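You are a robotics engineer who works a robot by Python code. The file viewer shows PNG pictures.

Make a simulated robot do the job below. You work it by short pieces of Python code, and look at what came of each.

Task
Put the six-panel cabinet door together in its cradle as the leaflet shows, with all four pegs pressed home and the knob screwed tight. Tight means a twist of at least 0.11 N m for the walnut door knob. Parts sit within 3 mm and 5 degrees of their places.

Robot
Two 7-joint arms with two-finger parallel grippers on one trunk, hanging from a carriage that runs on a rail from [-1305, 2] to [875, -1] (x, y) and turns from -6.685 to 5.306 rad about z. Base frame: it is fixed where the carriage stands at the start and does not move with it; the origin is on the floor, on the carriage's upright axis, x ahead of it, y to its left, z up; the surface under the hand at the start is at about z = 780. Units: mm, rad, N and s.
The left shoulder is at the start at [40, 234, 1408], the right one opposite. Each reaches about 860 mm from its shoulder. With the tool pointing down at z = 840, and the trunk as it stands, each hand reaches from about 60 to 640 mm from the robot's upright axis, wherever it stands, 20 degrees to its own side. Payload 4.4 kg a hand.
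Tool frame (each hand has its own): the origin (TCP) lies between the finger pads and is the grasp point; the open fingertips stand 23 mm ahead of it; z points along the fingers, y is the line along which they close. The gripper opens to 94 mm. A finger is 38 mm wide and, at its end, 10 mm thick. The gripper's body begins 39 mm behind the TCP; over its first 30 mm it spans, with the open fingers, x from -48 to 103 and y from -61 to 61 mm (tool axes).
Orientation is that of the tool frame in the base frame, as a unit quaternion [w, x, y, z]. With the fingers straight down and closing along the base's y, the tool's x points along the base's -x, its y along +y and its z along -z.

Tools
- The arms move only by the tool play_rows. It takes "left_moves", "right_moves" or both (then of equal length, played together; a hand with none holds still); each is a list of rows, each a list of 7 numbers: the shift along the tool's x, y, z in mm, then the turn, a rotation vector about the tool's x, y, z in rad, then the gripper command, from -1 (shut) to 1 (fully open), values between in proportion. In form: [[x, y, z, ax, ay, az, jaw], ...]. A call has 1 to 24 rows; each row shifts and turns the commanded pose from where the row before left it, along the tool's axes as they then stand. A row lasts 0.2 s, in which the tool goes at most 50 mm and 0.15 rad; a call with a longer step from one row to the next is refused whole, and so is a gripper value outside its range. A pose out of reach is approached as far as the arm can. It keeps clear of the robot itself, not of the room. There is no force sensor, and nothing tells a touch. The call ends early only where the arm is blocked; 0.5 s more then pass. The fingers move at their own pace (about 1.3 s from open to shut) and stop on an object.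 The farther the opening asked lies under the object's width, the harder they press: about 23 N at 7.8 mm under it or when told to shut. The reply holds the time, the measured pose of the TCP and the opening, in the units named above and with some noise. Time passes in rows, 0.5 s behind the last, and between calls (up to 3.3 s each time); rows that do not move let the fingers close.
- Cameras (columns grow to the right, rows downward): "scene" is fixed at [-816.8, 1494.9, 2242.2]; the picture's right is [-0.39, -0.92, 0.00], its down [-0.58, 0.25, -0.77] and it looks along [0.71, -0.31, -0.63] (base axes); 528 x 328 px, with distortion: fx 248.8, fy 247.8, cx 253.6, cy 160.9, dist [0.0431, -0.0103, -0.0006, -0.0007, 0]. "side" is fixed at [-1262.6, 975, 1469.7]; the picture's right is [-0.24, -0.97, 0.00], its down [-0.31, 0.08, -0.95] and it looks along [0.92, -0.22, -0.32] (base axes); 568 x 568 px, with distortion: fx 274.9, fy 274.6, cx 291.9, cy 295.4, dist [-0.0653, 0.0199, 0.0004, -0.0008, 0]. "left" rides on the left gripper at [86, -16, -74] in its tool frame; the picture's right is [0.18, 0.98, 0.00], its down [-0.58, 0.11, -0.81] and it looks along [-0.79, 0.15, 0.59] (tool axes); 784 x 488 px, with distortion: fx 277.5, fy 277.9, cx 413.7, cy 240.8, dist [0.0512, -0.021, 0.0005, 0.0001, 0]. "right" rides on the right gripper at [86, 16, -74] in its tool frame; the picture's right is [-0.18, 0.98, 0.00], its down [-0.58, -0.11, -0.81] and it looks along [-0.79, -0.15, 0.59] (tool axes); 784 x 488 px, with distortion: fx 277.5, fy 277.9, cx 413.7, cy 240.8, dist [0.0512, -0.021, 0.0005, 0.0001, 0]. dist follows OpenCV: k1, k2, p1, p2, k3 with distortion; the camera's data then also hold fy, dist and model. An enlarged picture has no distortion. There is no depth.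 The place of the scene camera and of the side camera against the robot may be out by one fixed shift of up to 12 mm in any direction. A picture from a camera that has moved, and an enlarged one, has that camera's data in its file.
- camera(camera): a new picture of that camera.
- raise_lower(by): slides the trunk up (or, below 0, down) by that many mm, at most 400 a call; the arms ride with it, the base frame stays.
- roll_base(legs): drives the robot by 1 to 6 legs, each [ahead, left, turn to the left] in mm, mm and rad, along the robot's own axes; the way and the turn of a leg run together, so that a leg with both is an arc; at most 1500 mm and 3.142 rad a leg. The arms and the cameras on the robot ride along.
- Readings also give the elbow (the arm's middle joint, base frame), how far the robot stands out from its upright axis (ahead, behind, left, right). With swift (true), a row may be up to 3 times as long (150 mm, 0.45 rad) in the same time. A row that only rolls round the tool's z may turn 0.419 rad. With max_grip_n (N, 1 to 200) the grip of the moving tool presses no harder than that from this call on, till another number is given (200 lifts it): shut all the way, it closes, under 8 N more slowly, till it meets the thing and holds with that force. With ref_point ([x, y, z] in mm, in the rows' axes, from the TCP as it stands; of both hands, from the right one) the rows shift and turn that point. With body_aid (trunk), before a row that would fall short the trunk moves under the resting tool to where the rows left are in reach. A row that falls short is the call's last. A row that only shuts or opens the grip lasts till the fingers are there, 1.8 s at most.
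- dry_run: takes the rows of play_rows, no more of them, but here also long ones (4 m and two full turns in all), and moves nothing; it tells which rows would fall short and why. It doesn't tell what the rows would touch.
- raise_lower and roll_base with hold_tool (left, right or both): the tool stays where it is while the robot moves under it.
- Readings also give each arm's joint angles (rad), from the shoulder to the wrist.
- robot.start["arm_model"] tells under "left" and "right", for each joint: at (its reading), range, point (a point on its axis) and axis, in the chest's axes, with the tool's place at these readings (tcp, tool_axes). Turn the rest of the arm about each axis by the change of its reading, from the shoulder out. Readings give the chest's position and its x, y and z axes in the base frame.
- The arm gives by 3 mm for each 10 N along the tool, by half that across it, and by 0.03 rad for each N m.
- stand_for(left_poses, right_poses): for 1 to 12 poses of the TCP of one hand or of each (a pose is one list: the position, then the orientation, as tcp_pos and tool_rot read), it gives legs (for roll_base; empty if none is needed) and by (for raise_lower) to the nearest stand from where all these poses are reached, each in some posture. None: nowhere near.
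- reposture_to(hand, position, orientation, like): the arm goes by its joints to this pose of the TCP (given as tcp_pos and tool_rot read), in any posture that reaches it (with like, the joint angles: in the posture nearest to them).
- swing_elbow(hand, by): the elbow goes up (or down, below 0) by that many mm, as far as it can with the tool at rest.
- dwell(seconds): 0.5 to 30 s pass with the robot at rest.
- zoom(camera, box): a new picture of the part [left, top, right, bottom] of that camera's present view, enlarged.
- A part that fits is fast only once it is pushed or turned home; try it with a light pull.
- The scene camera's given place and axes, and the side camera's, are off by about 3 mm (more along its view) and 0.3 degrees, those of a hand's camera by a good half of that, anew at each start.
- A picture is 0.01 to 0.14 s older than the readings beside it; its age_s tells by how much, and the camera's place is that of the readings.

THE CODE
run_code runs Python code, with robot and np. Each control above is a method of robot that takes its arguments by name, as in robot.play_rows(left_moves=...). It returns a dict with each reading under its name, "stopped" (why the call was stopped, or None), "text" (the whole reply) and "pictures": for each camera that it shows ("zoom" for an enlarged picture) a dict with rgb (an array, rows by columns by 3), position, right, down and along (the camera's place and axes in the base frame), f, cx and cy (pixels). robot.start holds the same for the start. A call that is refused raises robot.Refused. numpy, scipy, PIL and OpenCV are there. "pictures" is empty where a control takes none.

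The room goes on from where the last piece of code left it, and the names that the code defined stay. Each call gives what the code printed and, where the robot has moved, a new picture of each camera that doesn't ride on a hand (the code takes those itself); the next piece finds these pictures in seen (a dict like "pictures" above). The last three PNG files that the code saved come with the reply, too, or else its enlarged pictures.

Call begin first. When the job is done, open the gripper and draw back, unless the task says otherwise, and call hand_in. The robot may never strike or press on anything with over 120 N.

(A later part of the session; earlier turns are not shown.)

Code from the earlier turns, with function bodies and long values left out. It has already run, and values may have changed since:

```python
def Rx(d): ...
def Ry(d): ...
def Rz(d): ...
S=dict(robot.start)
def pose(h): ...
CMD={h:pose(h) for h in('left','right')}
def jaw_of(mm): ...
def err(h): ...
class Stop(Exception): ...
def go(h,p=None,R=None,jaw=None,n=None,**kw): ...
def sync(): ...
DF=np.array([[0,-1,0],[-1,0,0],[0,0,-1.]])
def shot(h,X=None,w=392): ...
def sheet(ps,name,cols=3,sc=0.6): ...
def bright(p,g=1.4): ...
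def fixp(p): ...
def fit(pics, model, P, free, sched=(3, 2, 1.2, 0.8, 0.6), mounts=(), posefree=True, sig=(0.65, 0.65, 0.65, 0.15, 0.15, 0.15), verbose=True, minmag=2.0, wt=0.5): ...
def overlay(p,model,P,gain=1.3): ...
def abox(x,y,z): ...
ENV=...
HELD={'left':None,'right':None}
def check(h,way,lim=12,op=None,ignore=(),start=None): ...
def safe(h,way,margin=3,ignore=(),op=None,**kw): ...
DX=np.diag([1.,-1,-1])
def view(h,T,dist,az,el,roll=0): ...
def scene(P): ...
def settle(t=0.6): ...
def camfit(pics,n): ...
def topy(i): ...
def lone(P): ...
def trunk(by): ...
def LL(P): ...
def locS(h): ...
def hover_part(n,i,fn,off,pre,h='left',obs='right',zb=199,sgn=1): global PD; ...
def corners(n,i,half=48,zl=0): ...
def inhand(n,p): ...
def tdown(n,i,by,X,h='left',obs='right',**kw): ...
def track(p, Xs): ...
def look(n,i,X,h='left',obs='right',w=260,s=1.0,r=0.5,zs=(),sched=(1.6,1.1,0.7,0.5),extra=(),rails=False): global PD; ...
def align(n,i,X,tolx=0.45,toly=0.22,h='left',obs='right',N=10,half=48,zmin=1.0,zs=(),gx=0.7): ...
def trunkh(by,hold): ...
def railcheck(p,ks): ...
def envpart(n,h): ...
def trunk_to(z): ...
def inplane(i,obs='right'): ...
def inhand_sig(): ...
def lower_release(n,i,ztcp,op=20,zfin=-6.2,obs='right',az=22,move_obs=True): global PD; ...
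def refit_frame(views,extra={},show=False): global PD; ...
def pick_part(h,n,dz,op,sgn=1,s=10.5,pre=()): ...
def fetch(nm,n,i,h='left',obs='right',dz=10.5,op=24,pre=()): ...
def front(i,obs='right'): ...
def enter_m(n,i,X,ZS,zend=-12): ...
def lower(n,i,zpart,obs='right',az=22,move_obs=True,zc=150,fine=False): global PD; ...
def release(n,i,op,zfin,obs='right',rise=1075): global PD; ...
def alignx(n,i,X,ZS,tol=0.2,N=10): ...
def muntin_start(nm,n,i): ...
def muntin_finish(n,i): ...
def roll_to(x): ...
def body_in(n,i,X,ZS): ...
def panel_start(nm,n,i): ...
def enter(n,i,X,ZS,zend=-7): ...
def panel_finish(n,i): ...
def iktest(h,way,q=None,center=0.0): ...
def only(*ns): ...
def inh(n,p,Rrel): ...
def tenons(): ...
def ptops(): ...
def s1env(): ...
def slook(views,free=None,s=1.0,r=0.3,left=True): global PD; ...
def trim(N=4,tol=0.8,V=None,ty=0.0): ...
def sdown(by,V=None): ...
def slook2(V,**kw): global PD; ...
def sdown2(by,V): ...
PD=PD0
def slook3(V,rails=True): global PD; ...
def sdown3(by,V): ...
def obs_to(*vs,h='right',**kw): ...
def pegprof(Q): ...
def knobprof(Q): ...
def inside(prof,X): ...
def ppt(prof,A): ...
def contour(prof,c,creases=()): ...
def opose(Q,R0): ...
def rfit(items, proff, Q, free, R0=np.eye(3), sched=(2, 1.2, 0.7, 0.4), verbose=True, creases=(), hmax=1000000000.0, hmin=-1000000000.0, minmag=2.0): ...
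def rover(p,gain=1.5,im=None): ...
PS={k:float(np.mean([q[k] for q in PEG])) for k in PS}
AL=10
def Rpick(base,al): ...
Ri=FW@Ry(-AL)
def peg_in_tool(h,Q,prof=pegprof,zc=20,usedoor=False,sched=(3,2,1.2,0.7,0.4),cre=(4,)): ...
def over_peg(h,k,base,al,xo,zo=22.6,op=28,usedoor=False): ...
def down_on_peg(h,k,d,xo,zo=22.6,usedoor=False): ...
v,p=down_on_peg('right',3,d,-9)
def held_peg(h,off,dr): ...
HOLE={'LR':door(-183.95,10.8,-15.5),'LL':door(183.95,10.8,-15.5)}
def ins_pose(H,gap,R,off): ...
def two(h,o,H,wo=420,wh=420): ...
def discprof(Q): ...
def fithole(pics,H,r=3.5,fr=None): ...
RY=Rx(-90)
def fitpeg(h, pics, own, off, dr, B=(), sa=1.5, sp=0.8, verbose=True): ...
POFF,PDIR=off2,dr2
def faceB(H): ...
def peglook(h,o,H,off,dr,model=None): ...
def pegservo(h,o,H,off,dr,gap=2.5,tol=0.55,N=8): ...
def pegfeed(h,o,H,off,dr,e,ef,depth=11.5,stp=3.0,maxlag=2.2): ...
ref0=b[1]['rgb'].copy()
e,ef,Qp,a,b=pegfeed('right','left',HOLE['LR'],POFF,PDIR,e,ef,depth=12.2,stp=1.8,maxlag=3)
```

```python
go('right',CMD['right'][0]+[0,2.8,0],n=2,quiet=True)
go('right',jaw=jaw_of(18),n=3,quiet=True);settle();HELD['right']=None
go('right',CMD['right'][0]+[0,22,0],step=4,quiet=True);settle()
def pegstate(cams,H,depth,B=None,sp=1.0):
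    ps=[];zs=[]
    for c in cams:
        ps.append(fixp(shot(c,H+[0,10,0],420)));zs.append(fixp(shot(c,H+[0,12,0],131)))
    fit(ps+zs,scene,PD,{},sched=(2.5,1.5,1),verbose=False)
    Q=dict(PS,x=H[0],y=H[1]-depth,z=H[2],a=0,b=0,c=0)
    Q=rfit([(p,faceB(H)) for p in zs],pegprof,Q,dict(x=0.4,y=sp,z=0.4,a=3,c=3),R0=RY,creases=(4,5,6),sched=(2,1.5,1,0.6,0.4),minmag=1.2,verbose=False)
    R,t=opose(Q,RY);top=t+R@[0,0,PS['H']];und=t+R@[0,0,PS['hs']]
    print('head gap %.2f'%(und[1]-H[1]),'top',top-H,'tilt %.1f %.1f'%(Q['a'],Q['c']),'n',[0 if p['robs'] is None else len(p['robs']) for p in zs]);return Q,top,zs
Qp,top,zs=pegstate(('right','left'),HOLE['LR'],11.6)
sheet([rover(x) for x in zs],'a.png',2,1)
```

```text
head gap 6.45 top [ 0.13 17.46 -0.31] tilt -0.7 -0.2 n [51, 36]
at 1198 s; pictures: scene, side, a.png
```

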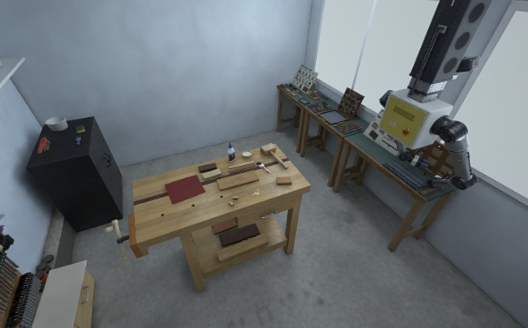

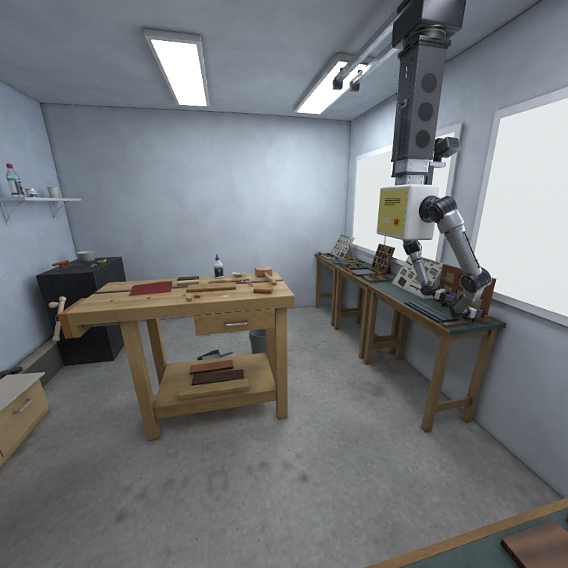

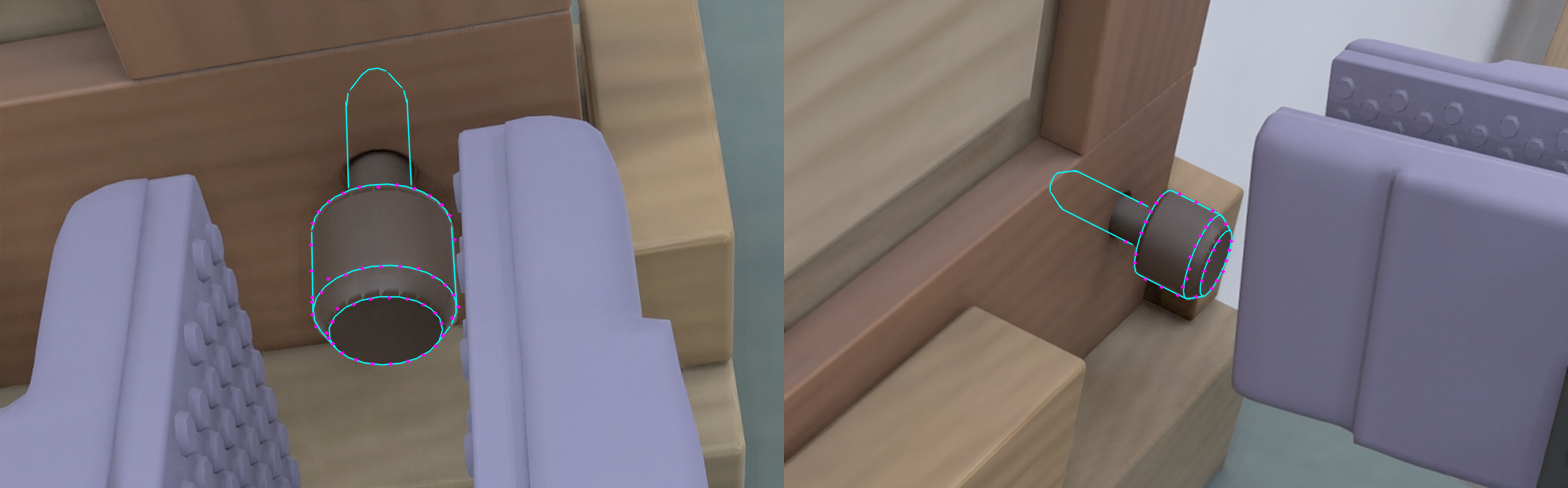

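```python
def handloc(h,H):
    ps=[fixp(shot(h,H+[0,10,0],420))];fit(ps,scene,PD,{},sched=(2.5,1.5,1),verbose=False);return ps[0]
def headgap(o,H,g,ex=[]):
    ps=[fixp(shot(o,H+[0,10,0],420)),fixp(shot(o,H+[0,8,0],131))];fit(ps,scene,PD,{},sched=(2.5,1.5,1),verbose=False)
    Q=dict(PS,x=H[0],y=H[1]-PS['hs']+g,z=H[2],a=0,b=0,c=0)
    Q=rfit([(ps[1],faceB(H))],pegprof,Q,dict(x=0.15,y=1.5,z=0.2),R0=RY,creases=(4,5,6),sched=(2,1.5,1,0.6,0.4),minmag=1.2,verbose=False)
    return Q['y']+PS['hs']-H[1],ps
def press_start(h,H,top,R,xo,al):
    go(h,jaw=-1,n=2,quiet=True);settle()
    pc=top+[0,5*np.sin(np.radians(al)),0]-R@[xo,0,23]
    for it in range(3):
        p=handloc(h,H);d=pc+[0,2.5,0]-p['tcpe']
        if np.abs(d).max()<1.0: break
        go(h,CMD[h][0]+d*0.85,n=2,quiet=True);settle(0.5)
    p=handloc(h,H);print('start',p['tcpe']-pc,'cmd-hand',CMD[h][0]-p['tcpe']);return pc,(CMD[h][0]-p['tcpe'])
def press(h,o,H,pc,base,g0,maxlag=6,stp=1.5,N=16):
    ims=[]
    for it in range(N):
        go(h,CMD[h][0]+[0,-stp,0],n=2,quiet=True);settle(0.5)
        p=handloc(h,H);adv=pc[1]-p['tcpe'][1];lag=(CMD[h][0]-p['tcpe']-base)
        g,ps=headgap(o,H,min(g0,max(0,g0-adv)))
        print('adv %.2f'%adv,'lag',lag,'gap %.2f'%g,'side',(p['tcpe']-pc)[[0,2]],'obs d',ps[0]['d'][:3],'read',pose(h)[0]);ims.append(rover(ps[1]))
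        if -lag[1]>maxlag: break
    sheet(ims[-4:],'a.png',2,1);return g
pc,base=press_start('right',HOLE['LR'],top,Ri,-8,AL)
g=press('right','left',HOLE['LR'],pc,base,6.45,maxlag=5)
```

```text
start [0.72 2.21 0.34] cmd-hand [-0.64  0.19 -0.47]
adv -0.81 lag [-0.19 -0.1   0.62] gap 7.03 side [ 0.91 -0.28] obs d [-0.21  0.12  0.11] read [ -68.9 -466.3  845.7]
adv -0.72 lag [ 0.07 -1.51  0.69] gap 7.14 side [ 0.65 -0.34] obs d [-0.26  0.13  0.14] read [ -69.2 -466.4  845.6]
adv -0.21 lag [ 0.37 -2.5   0.49] gap 6.96 side [ 0.35 -0.15] obs d [-0.49 -0.22  0.55] read [ -68.5 -467.9  846.1]
adv -0.28 lag [ 0.54 -4.07  0.99] gap 6.99 side [ 0.19 -0.64] obs d [ 0.3  -0.16  0.07] read [ -68.9 -466.4  845.1]
adv 0.33 lag [ 0.14 -4.96  1.79] gap 6.57 side [ 0.58 -1.45] obs d [ 0.23 -0.23  0.1 ] read [ -69.  -467.6  844.1]
adv 0.76 lag [-0.04 -6.03  1.92] gap 5.94 side [ 0.77 -1.58] obs d [-0.02  0.17  0.11] read [ -68.8 -468.1  843.8]
at 1209 s; pictures: scene, side, a.png
```

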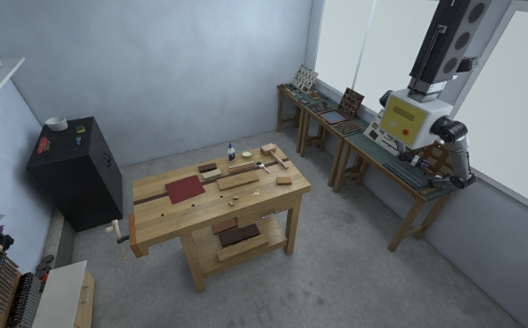

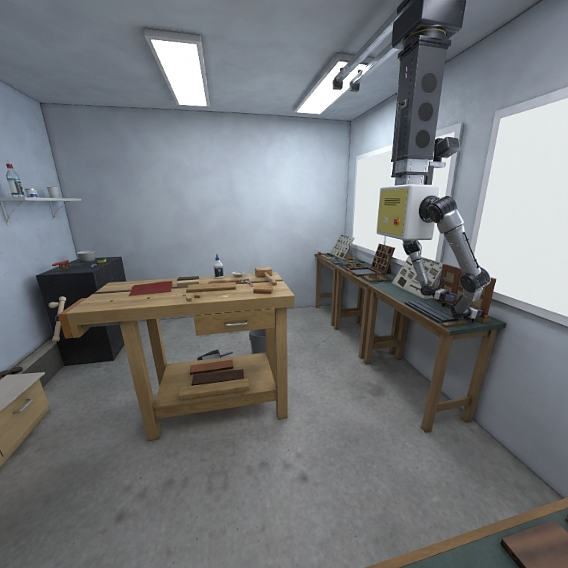

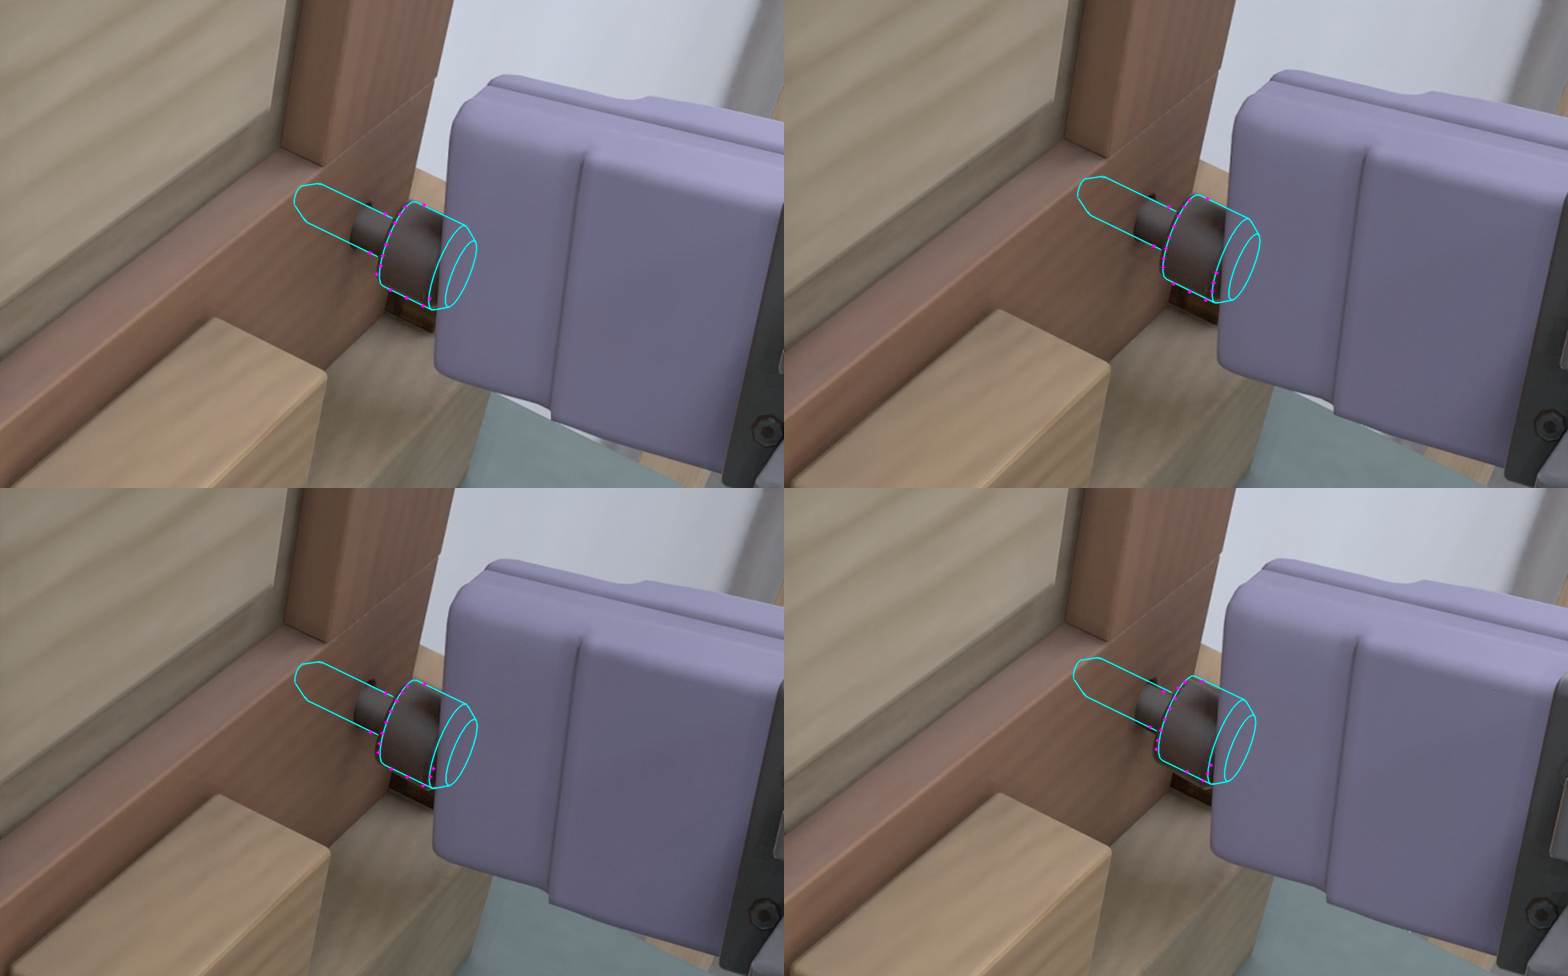

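```python
def press(h,o,H,pc,base,g0,maxlag=6,stp=1.5,N=16,goff=0.5):
    ims=[];side=np.zeros(3)
    for it in range(N):
        c=-0.5*side*(abs(side)>0.7)*[1,0,1]
        go(h,CMD[h][0]+[0,-stp,0]+c,n=2,quiet=True);settle(0.5)
        p=handloc(h,H);adv=pc[1]-p['tcpe'][1];lag=(CMD[h][0]-p['tcpe']-base);side=p['tcpe']-pc
        g,ps=headgap(o,H,min(g0,max(0,g0-adv))) if o else (np.nan,[p,None])
        print('adv %.2f'%adv,'lag',lag,'gap %.2f'%g,'side',side[[0,2]],'obs d',ps[0]['d'][:3],'read',pose(h)[0],'rot',err(h)[1])
        if o: ims.append(rover(ps[1]))
        if -lag[1]>maxlag: break
    if ims: sheet(ims[-4:],'a.png',2,1)
    return g
go('right',CMD['right'][0]+[-0.3,0,1.3],n=2,quiet=True)
g=press('right','left',HOLE['LR'],pc,base,6.45,maxlag=10)
```

```text
adv 1.56 lag [ 0.06 -6.73  2.26] gap 5.48 side [ 0.36 -0.61] obs d [-0.23 -0.31 -0.3 ] read [ -67.4 -469.2  844.2] rot [0.62 0.17 0.07]
adv 2.09 lag [-0.11 -7.7   2.1 ] gap 5.00 side [ 0.54 -0.45] obs d [-0.26 -0.3  -0.33] read [ -69.  -469.4  844.2] rot [0.73 0.16 0.19]
adv 2.09 lag [ 0.17 -9.21  2.31] gap 5.00 side [ 0.25 -0.66] obs d [-0.28 -0.29 -0.34] read [ -69.2 -469.5  843.7] rot [0.73 0.16 0.19]
adv 5.20 lag [-0.06 -7.59  1.95] gap 1.74 side [ 0.48 -0.3 ] obs d [-0.23 -0.33 -0.32] read [ -67.5 -472.1  845.2] rot [0.62 0.15 0.3 ]
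adv 6.18 lag [-0.22 -8.12  1.99] gap 0.60 side [ 0.64 -0.34] obs d [-0.31 -0.28 -0.31] read [ -69.3 -473.3  845.2] rot [0.67 0.22 0.13]
adv 6.37 lag [-0.38 -9.42  2.45] gap 0.53 side [ 0.8 -0.8] obs d [-0.34 -0.29 -0.35] read [ -69.2 -473.5  844.8] rot [0.44 0.22 0.13]
adv 6.45 lag [ -0.54 -10.84   2.71] gap 0.52 side [ 0.56 -0.67] obs d [ 0.12 -0.48 -0.54] read [ -69.4 -473.5  845. ] rot [0.62 0.17 0.07]
at 1217 s; pictures: scene, side, a.png
```

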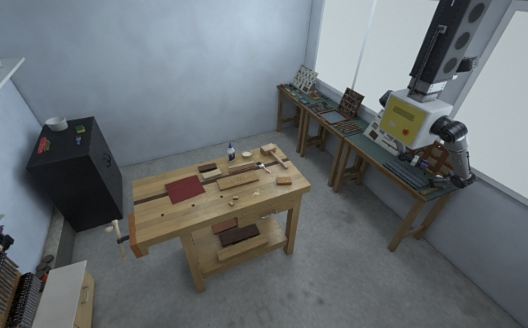

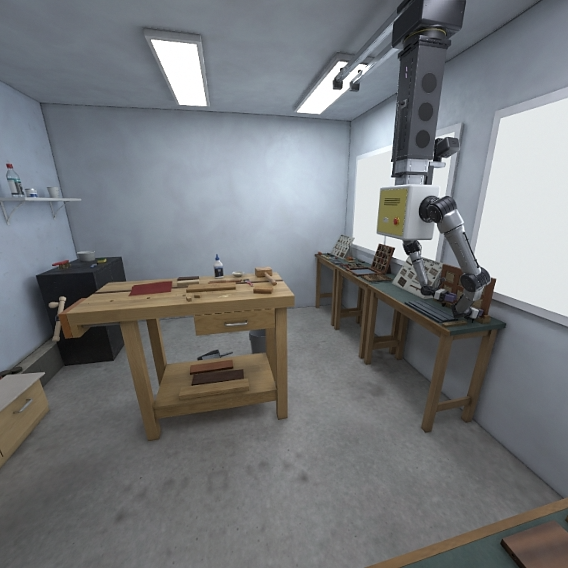

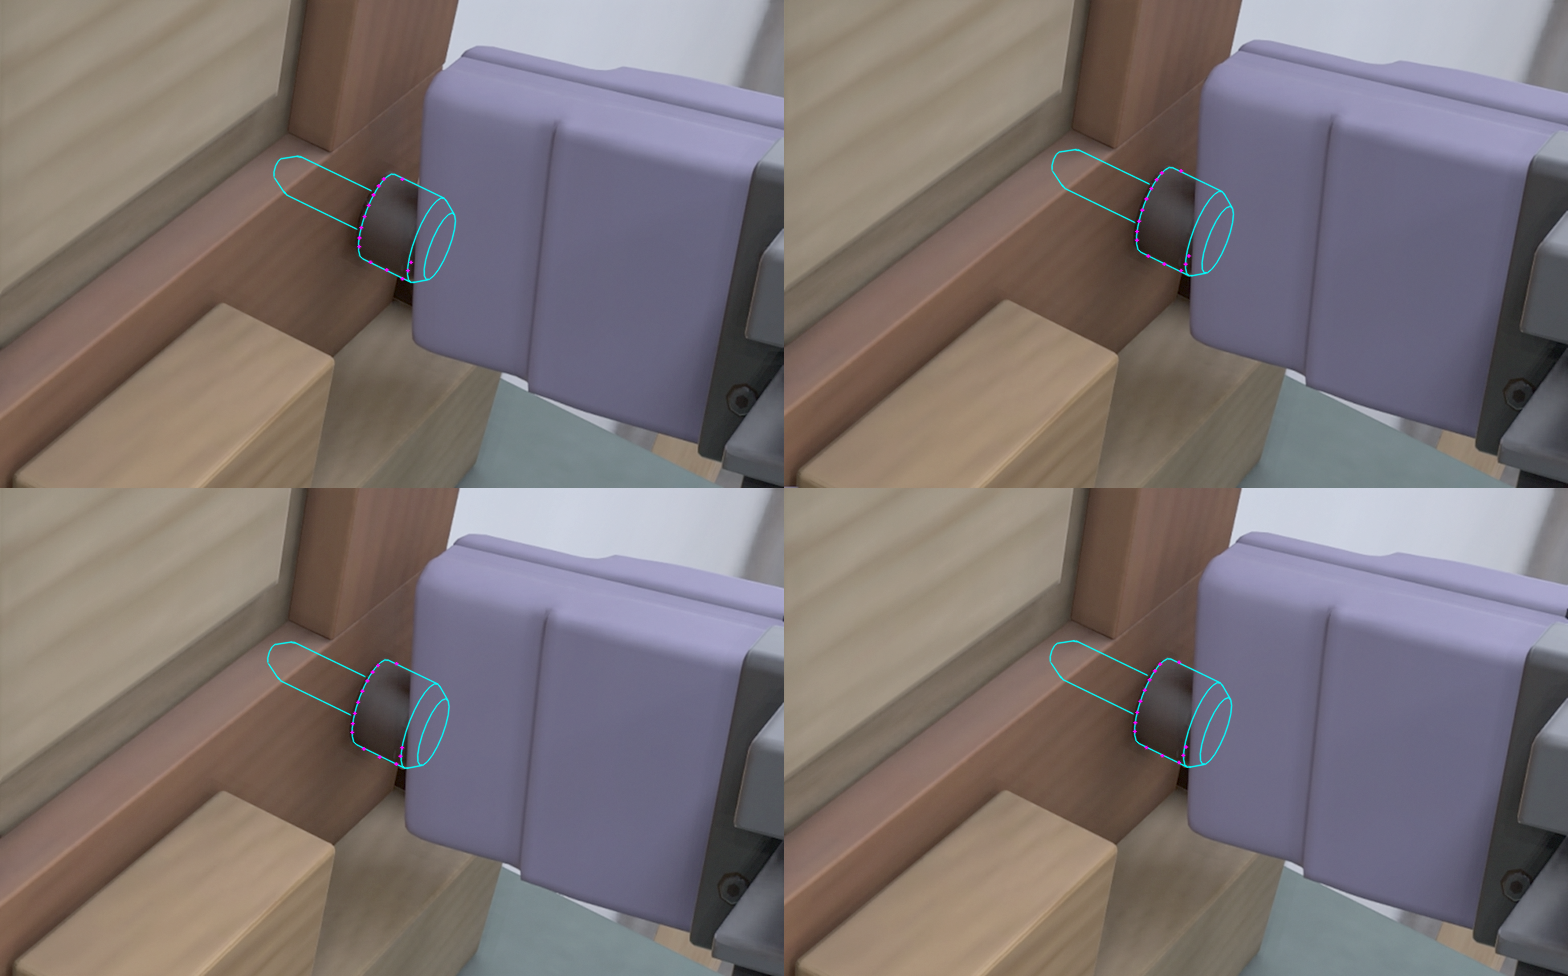

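```python
g=press('right','left',HOLE['LR'],pc,base,6.45,maxlag=11.5,N=1)
go('right',CMD['right'][0]+[0,12,-2],step=4,quiet=True)
go('right',CMD['right'][0]+[0,16,3],jaw=jaw_of(40),step=4,quiet=True);settle()
Qp,top,zs=pegstate(('right','left'),HOLE['LR'],18.2)
ENV['pegLR']=abox((HOLE['LR'][0]-6.4,HOLE['LR'][0]+6.4),(HOLE['LR'][1],HOLE['LR'][1]+11),(HOLE['LR'][2]-6.4,HOLE['LR'][2]+6.4))
sheet([rover(x) for x in zs]+[bright(x,1.6) for x in zs],'a.png',2,1)
```

```text
adv 6.49 lag [ -0.67 -12.3    2.76] gap 0.41 side [ 0.69 -0.72] obs d [-0.06  0.48 -0.53] read [ -67.6 -473.6  845.6] rot [0.67 0.09 0.24]
head gap -0.24 top [-0.07 10.77 -0.25] tilt -0.8 -0.0 n [42, 26]
at 1222 s; pictures: scene, side, a.png
```

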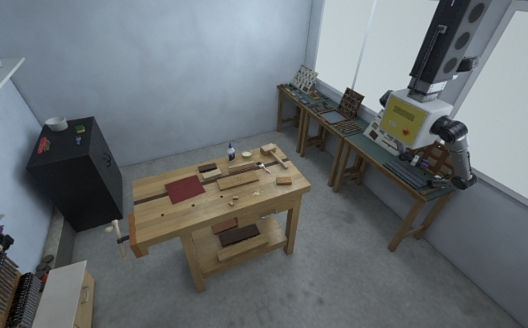

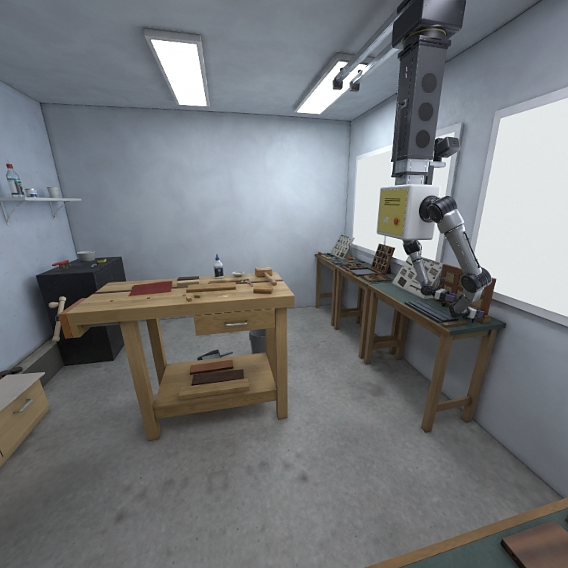

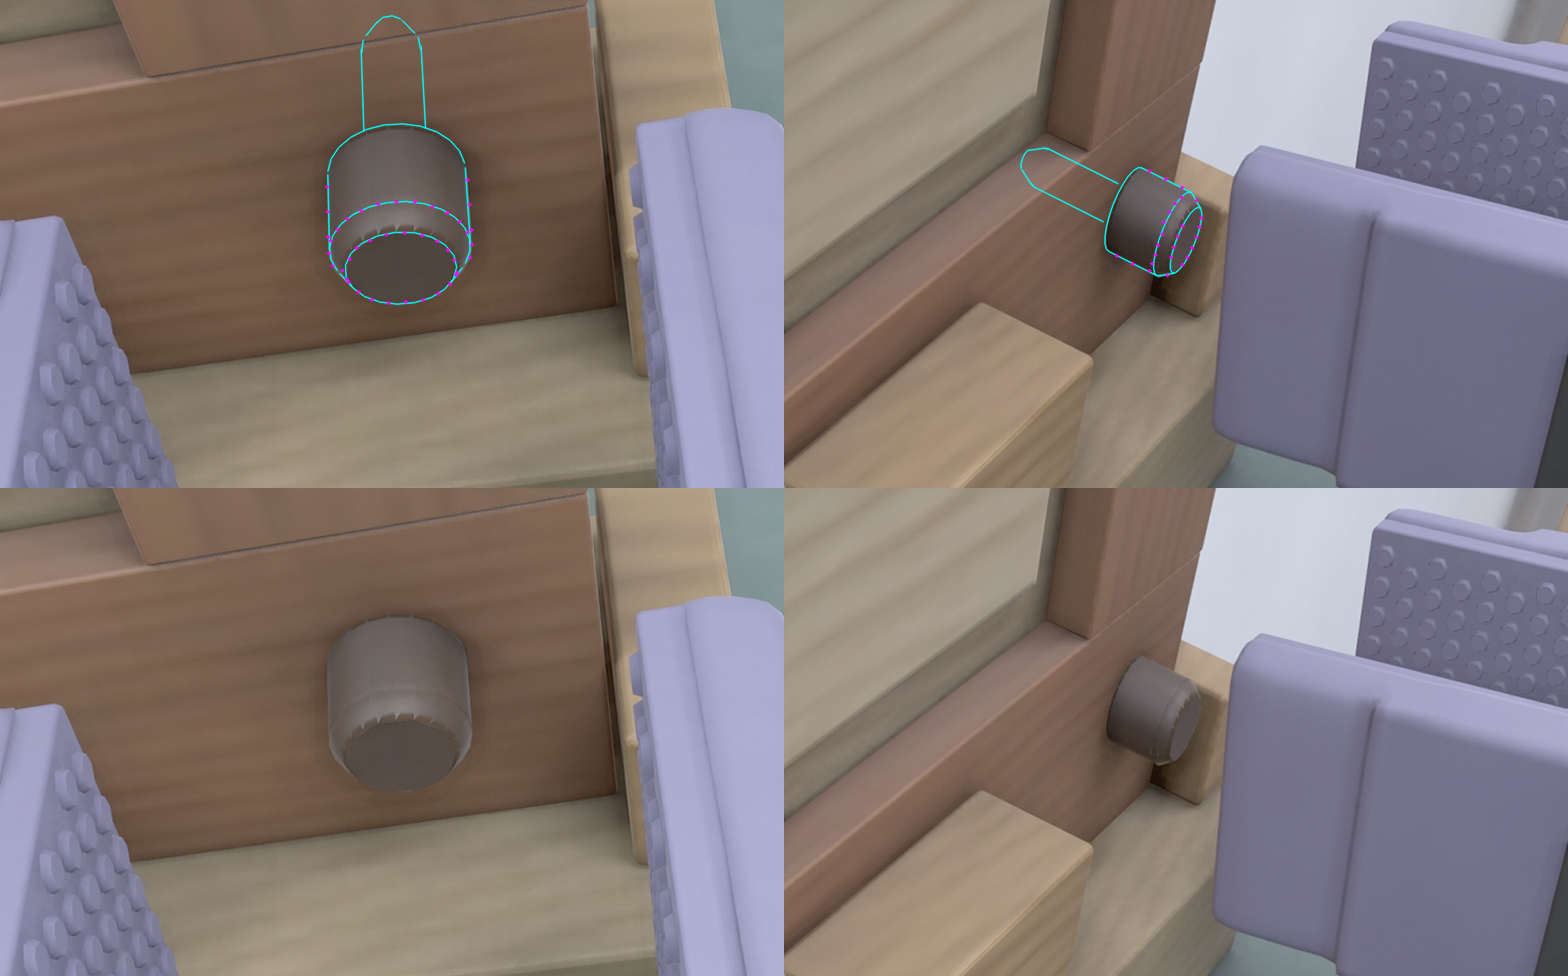

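```python
sync()
safe('right',[(CMD['right'][0]+[0,40,60],Ri),((-120,-330,1000),Rz(20)@Rx(-60)@DF,1.0)],quiet=True,step=20)
safe('left',[((130,-380,980),Rz(-30)@Rx(-40)@DF),((95,-435,930),DX@Ry(-AL),jaw_of(28))],quiet=True,step=20);settle()
d,p=over_peg('left',0,DX,AL,-9)
sheet([rover(p)],'a.png',1,1)
```

```text
check right ikerr 0.0 q [ 0.54  1.05 -1.7   2.13 -0.77 -0.89 -1.36] {}
check left ikerr 0.0 q [ 0.69  0.27 -1.34  1.45  0.82 -1.26 -0.42] {}
check left ikerr 0.0 q [ 0.66  0.19 -1.38  1.18  0.82 -1.09 -0.53] {('wrist', 'stud'): (5.1, [92.0, -443.0, 875.0]), ('arm', 'q1'): (8.2, [92.0, -443.0, 864.0]), ('arm', 's1'): (4.7, [92.0, -443.0, 898.0]), ('arm', 'stud'): (-5.2, [92.0, -443.0, 875.0])}
Traceback (most recent call last):
  File "code145", line 4, in <module>
    d,p=over_peg('left',0,DX,AL,-9)
        ~~~~~~~~^^^^^^^^^^^^^^^^^^^
  File "code131", line 13, in over_peg
    CMD[h]=pose(h);safe(h,[(p0+[0,0,90],R,jaw_of(op)),(p0+[0,0,45],R)],step=20,quiet=True);settle()
                   ~~~~^^^^^^^^^^^^^^^^^^^^^^^^^^^^^^^^^^^^^^^^^^^^^^^^^^^^^^^^^^^^^^^^^^^
  File "code29", line 48, in safe
    if m<margin: raise Stop('clearance %.1f'%m)
                 ^^^^^^^^^^^^^^^^^^^^^^^^^^^^^^
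Stop: clearance -5.2
at 1231 s; pictures: scene, side
```

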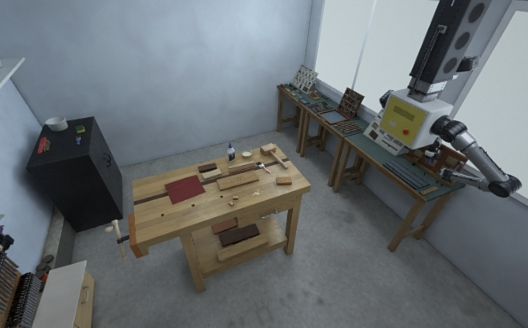

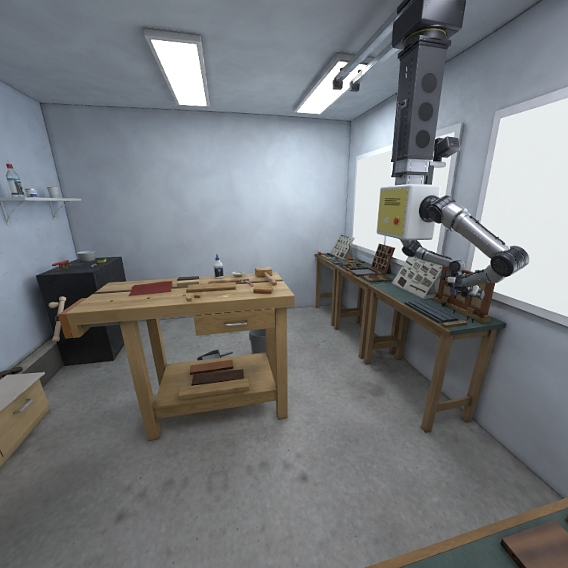

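```python
BL=Rz(55)@DX
safe('left',[((95,-420,940),BL@Ry(-AL))],quiet=True,step=20)
d,p=over_peg('left',0,BL,AL,-9)
print(check('left',[(CMD['left'][0]+[0,0,d[2]],CMD['left'][1])],ignore=('peg0',)))
sheet([rover(p)],'a.png',1,1)
```

```text
check left ikerr 0.0 q [ 0.53  0.24 -1.18  1.57  0.49 -1.42  0.53] {}
check left ikerr 0.0 q [ 0.51  0.16 -1.21  1.27  0.46 -1.21  0.47] {}
   in tool [-2.27  1.84 67.39] n 47 moved [ 1.28 -0.81  0.02]
   in tool [-6.29  0.64 43.73] n 45 moved [ 1.58  0.1  -0.76]
   in tool [-5.28  0.41 43.58] n 45 moved [ 0.95 -0.23 -0.64]
   in tool [-5.28  0.41 43.58] n 45 moved [ 0.95 -0.23 -0.64]
d [  0.35  -0.22 -21.31]
check left ikerr 0.0 q [ 0.5   0.1  -1.2   1.08  0.45 -1.07  0.41] {}
13.7
at 1238 s; pictures: scene, side, a.png
```

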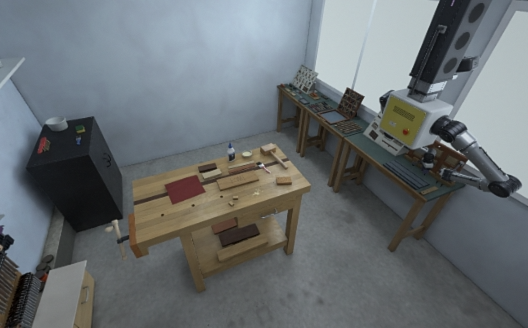

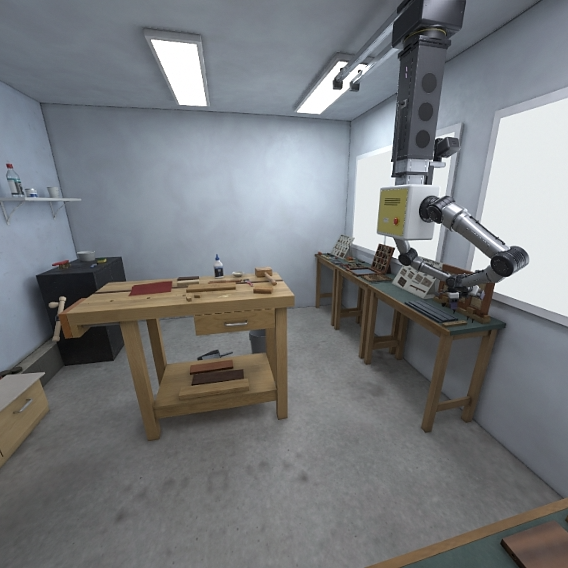

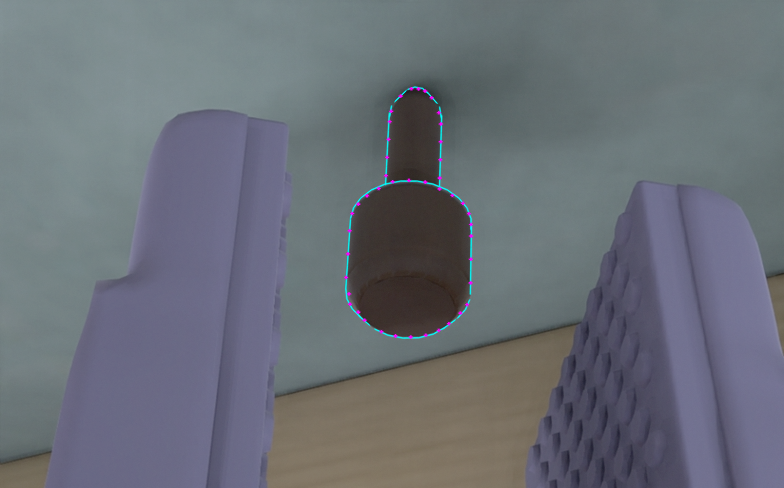

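```python
def grab_peg(h,k,d,xo,al,zo=22.6):
    v,p=down_on_peg(h,k,d,xo,zo)
    if abs(v[1])>0.8: raise Stop('off centre')
    go(h,jaw=jaw_of(16),n=3,quiet=True);settle(0.5)
    go(h,jaw=-1,n=3,max_grip_n=200);settle()
    if not 10.5<S[h+'_opening']<13: raise Stop('opening')
    ENV.pop('peg%d'%k);trunk(-d[2]);settle()
    off=np.array([v[0],0,v[2]]);dr=Ry(al)@[0,0,1.];held_peg(h,off,dr);CMD[h]=pose(h);return off,dr
POFF,PDIR=grab_peg('left',0,d,-9,AL)
p1=ins_pose(HOLE['LL'],14,Ri,POFF)
safe('left',[(CMD['left'][0]+[10,30,90],CMD['left'][1]),((220,-380,950),DX@Ry(-AL)),(p1+[0,40,80],Ri),(p1+[0,10,25],Ri),(p1,Ri)],step=20,quiet=True);settle()
obs_to(view('right',HOLE['LL']+[-60,30,60],300,45,35),view('right',HOLE['LL'],300,62,28))
a,b=two('left','right',HOLE['LL']);fit(a+b,scene,PD,{},sched=(2.5,1.5,1))
Hc,_=fithole([a[1],b[1]],HOLE['LL']);print(Hc-HOLE['LL']);ims=[rover(a[1]),rover(b[1])]
e,ef,Qp,a,b=peglook('left','right',Hc,POFF,PDIR)
sheet(ims+[rover(a[1]),rover(b[1])],'a.png',2,1)
```

```text
in tool [-8.34  0.14 22.59] n 47 moved [ 0.86 -0.09 -0.85]
left at [  86.8 -432.9  818.4] err [-0.55  2.37 -1.7 ] [0.1  0.15 0.12] open 11.9 q [ 0.5   0.13 -1.21  1.17  0.46 -1.13  0.44] t 1242.7
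check left ikerr 0.0 q [ 0.72  0.39 -2.19  1.18 -0.75 -1.42 -0.59] {}
check right ikerr 0.0 q [ 0.72  0.26 -2.    1.04 -1.99 -0.82 -0.15] {}
n [173, 100, 369, 197] med mm [0.17, 0.25, 0.15, 0.17]
{}
n [12, 12] med 0.03 {'x': '298.55±0.16', 'y': '-506.41±0.10', 'z': '833.86±0.17', 'r': '3.45±0.12'}
[ 0.32  0.1  -0.25]
tip [-1.11 11.77 -0.23] mouth [-1.11 -0.23] tilt 0.5 -0.3 off [-8.91  0.46 23.05] dir [ 9.44 -0.31] n [14, 9] cmd-hand [-0.04  1.72 -0.31]
at 1257 s; pictures: scene, side, a.png
```

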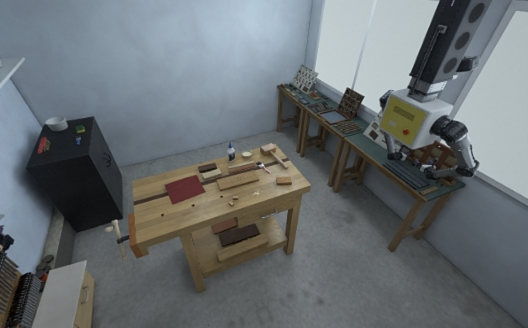

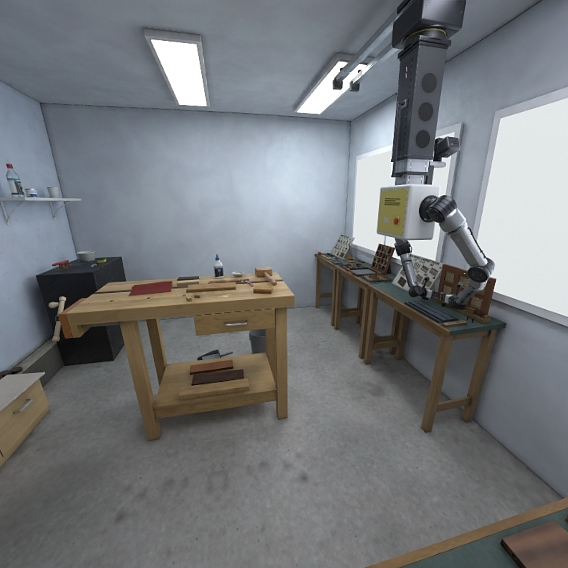

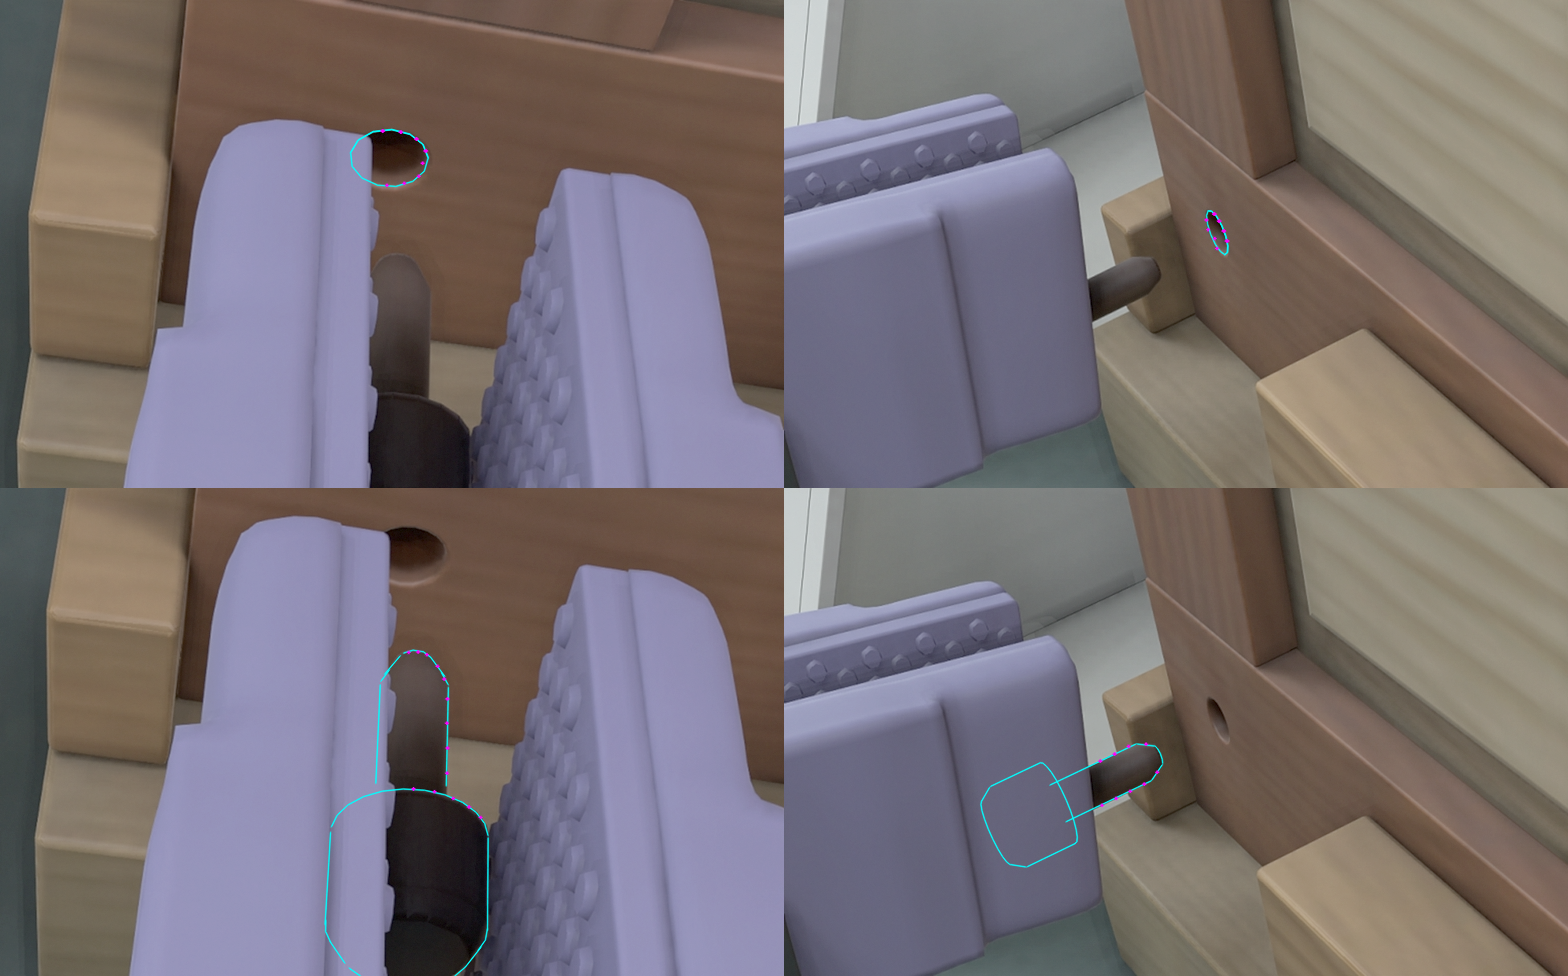

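```python
HOLE['LL']=Hc;POFF=np.array([-8.9,0.3,23.0]);PDIR=Ry(9.6)@[0,0,1.]
e,ef,Qp,a,b=pegservo('left','right',HOLE['LL'],POFF,PDIR)
if np.hypot(e[0],e[2])<0.8:
    e,ef,Qp,a,b=pegfeed('left','right',HOLE['LL'],POFF,PDIR,e,ef,depth=11.8,stp=2.5,maxlag=4.5)
sheet([rover(a[1]),rover(b[1])],'a.png',2,1)
```

```text
tip [-1.14 11.73 -0.32] mouth [-1.14 -0.32] tilt 0.7 -0.5 off [-8.93  0.42 23.1 ] dir [ 9.25 -0.09] n [16, 9] cmd-hand [-0.04  1.71 -0.31]
tip [-0.84  3.95  0.75] mouth [-0.84  0.75] tilt 0.4 -0.5 off [-9.14  0.42 23.31] dir [9.55 0.  ] n [16, 8] cmd-hand [ 0.75  1.01 -1.2 ]
tip [-0.28  2.42  0.69] mouth [-0.28  0.69] tilt 0.2 -0.5 off [-8.98  0.38 23.2 ] dir [ 9.72 -0.04] n [18, 8] cmd-hand [ 0.77  1.59 -1.43]
tip [ 1.07  3.16 -0.36] mouth [ 1.07 -0.36] tilt 0.5 -0.5 off [-8.98  0.4  23.16] dir [9.42 0.01] n [16, 8] cmd-hand [-0.37  0.92 -0.99]
tip [ 0.11  3.42 -0.41] mouth [ 0.11 -0.41] tilt 0.6 -0.6 off [-8.89  0.38 23.06] dir [9.44 0.01] n [16, 8] cmd-hand [-0.21  0.75 -0.62]
tip [ 0.37  0.76 -0.47] mouth [ 0.37 -0.47] tilt 0.0 -0.8 off [-9.01  0.34 23.2 ] dir [9.85 0.2 ] n [17, 8] cmd-hand [-0.47  0.76 -0.3 ]
tip [-0.31 -2.24 -0.51] mouth [-0.28 -0.49] tilt 0.4 -0.9 off [-9.01  0.37 23.14] dir [9.54 0.33] n [13, 5] cmd-hand [ 0.14  1.33 -0.13]
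tip [ 0.27 -3.43  0.59] mouth [0.32 0.61] tilt 0.3 -0.8 off [-9.04  0.35 23.18] dir [9.68 0.26] n [10, 3] cmd-hand [-0.38  0.   -1.02]
tip [ 0.01 -4.98 -0.18] mouth [ 0.08 -0.16] tilt 0.1 -0.8 off [-8.9   0.36 23.01] dir [9.77 0.2 ] n [10, 3] cmd-hand [-0.15 -0.82 -0.31]
tip [ 0.04 -6.71 -0.52] mouth [ 0.12 -0.5 ] tilt 0.2 -0.7 off [-8.87  0.3  22.98] dir [9.74 0.25] n [10, 1] cmd-hand [-0.04 -1.56  0.05]
tip [ 0.03 -9.32 -0.62] mouth [ 0.1  -0.58] tilt 0.3 -0.5 off [-8.95  0.35 23.01] dir [9.71 0.14] n [8, 0] cmd-hand [ 0.2  -1.46  0.27]
tip [  0.03 -10.78  -0.75] mouth [ 0.15 -0.71] tilt 0.2 -0.6 off [-8.95  0.28 23.  ] dir [9.7  0.18] n [8, 0] cmd-hand [ 0.13 -2.48  0.73]
tip [  0.16 -11.85  -0.26] mouth [ 0.23 -0.17] tilt 0.5 -0.4 off [-8.88  0.26 22.96] dir [9.53 0.03] n [8, 0] cmd-hand [ 0.19 -2.4   0.57]
at 1272 s; pictures: scene, side, a.png
```

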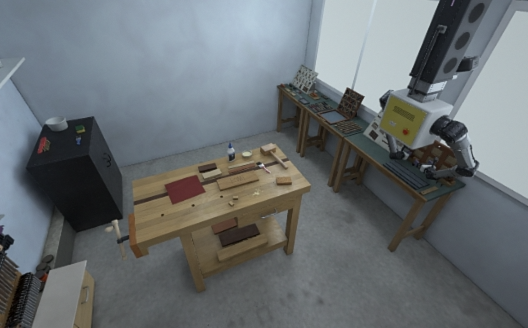

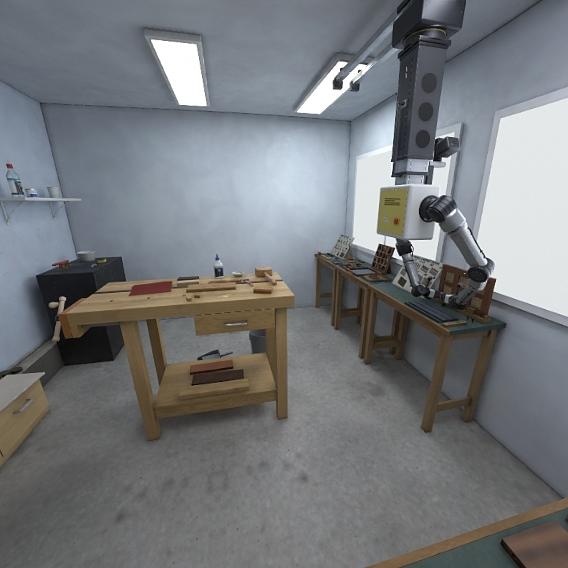

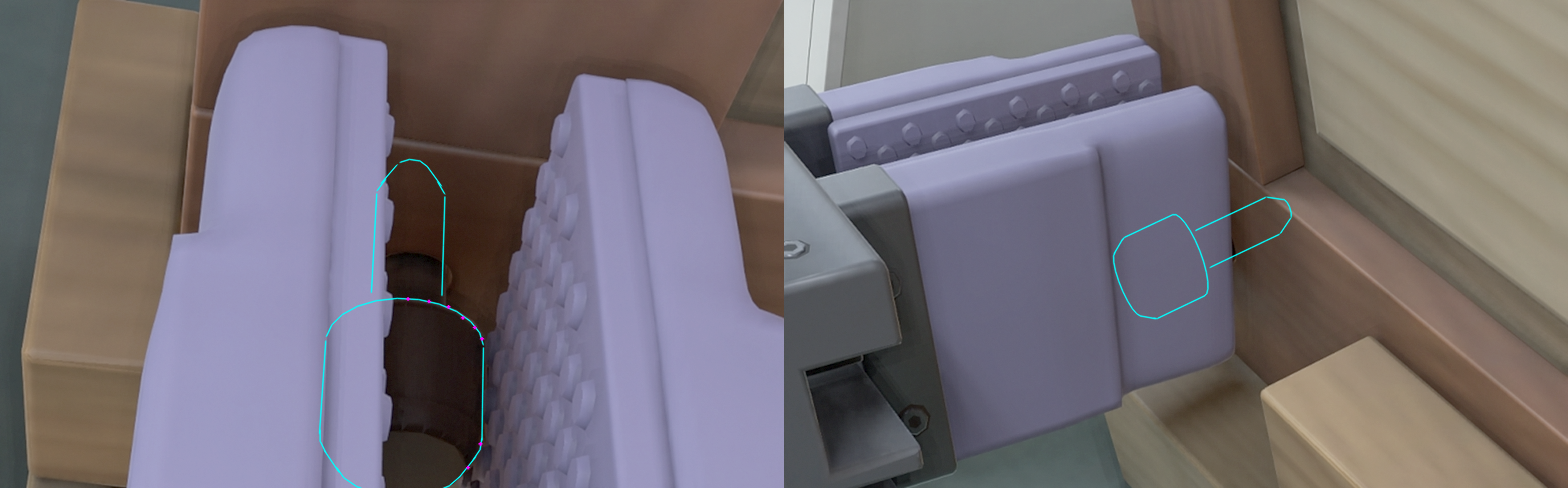

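```python
go('left',CMD['left'][0]+[0,2.8,0],n=2,quiet=True)
go('left',jaw=jaw_of(18),n=3,quiet=True);settle();HELD['left']=None
go('left',CMD['left'][0]+[0,22,0],step=4,quiet=True);settle()
Qp,top,zs=pegstate(('left','right'),HOLE['LL'],11.8)
g0=Qp['y']+PS['hs']-HOLE['LL'][1]
if abs(Qp['a'])<3 and abs(Qp['c'])<3:
    pc,base=press_start('left',HOLE['LL'],top,Ri,-8,AL)
    g=press('left','right',HOLE['LL'],pc,base,g0,maxlag=11,N=20)
```

```text
head gap 6.35 top [ 0.07 17.36  0.84] tilt 1.6 -0.6 n [44, 37]
start [ 0.73  3.35 -0.5 ] cmd-hand [-0.25  0.96  0.39]
adv -2.56 lag [ 0.17 -0.72 -1.24] gap 6.32 side [0.57 0.74] obs d [-0.02 -0.34 -0.6 ] read [ 299.5 -465.1  848.8] rot [-0.03 -0.33 -0.14]
adv -0.30 lag [ 0.99  0.05 -0.33] gap 6.80 side [-0.26 -0.54] obs d [-0.04 -0.38 -0.57] read [ 298.  -467.   845.7] rot [-0.03 -0.33 -0.14]
adv 0.11 lag [ 0.78 -1.04 -0.54] gap 6.56 side [-0.04 -0.33] obs d [ 0.04 -0.68 -0.95] read [ 298.3 -467.3  846. ] rot [ 0.04 -0.27 -0.2 ]
adv 0.14 lag [ 0.59 -2.51 -0.08] gap 6.86 side [ 0.14 -0.79] obs d [-0.01 -0.73 -0.89] read [ 298.4 -467.3  845.5] rot [ 0.1  -0.33 -0.14]
adv 0.56 lag [ 1.05 -3.59  0.29] gap 6.34 side [-0.32 -0.76] obs d [-0.02 -0.69 -0.97] read [ 298.7 -468.7  846.7] rot [ 0.04 -0.27 -0.2 ]
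adv 1.07 lag [ 0.89 -4.58  0.6 ] gap 5.37 side [-0.16 -0.7 ] obs d [-0.16 -0.56 -1.16] read [ 298.9 -469.2  846.7] rot [ 0.1  -0.31 -0.37]
adv 1.74 lag [ 1.11 -5.41  1.25] gap 5.29 side [-0.38 -1.35] obs d [-0.18 -0.59 -1.16] read [ 298.3 -468.5  845.5] rot [ 0.33 -0.31 -0.37]
adv 2.17 lag [ 1.18 -6.48  1.37] gap 4.92 side [-0.45 -0.79] obs d [-0.43 -0.9  -1.24] read [ 298.6 -469.6  845.6] rot [ 0.33 -0.31 -0.37]
adv 2.59 lag [ 1.4  -7.57  0.64] gap 4.22 side [-0.66  0.33] obs d [-0.78 -1.19 -1.15] read [ 298.1 -471.   848. ] rot [ 0.39 -0.27 -0.2 ]
adv 2.98 lag [ 1.19 -8.67  1.09] gap 4.05 side [-0.45 -0.11] obs d [-0.74 -1.18 -1.19] read [ 298.4 -471.3  847.6] rot [ 0.44 -0.3  -0.49]
adv 5.83 lag [ 1.19 -7.33  1.31] gap 1.12 side [-0.45 -0.34] obs d [-0.75 -1.16 -1.2 ] read [ 298.9 -473.7  846.9] rot [ 0.39 -0.37 -0.32]
adv 6.00 lag [ 1.43 -8.65  0.82] gap 0.77 side [-0.7   0.16] obs d [-0.73 -1.16 -1.18] read [ 298.9 -474.4  847.2] rot [ 0.39 -0.37 -0.32]
adv 7.02 lag [ 1.25 -9.14  0.94] gap -0.61 side [-0.51  0.04] obs d [-0.73 -1.17 -1.24] read [ 297.5 -474.2  847.4] rot [ 0.55 -0.31 -0.37]
adv 7.13 lag [  1.05 -10.53   1.49] gap 0.01 side [-0.32 -0.52] obs d [-0.45 -0.46 -0.62] read [ 297.8 -474.4  846.8] rot [ 0.33 -0.31 -0.37]
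adv 7.21 lag [  1.21 -11.94   1.86] gap -0.08 side [-0.47 -0.88] obs d [-0.75 -0.86 -0.64] read [ 297.2 -475.3  846.7] rot [ 0.44 -0.32 -0.26]
at 1297 s; pictures: scene, side, a.png
```

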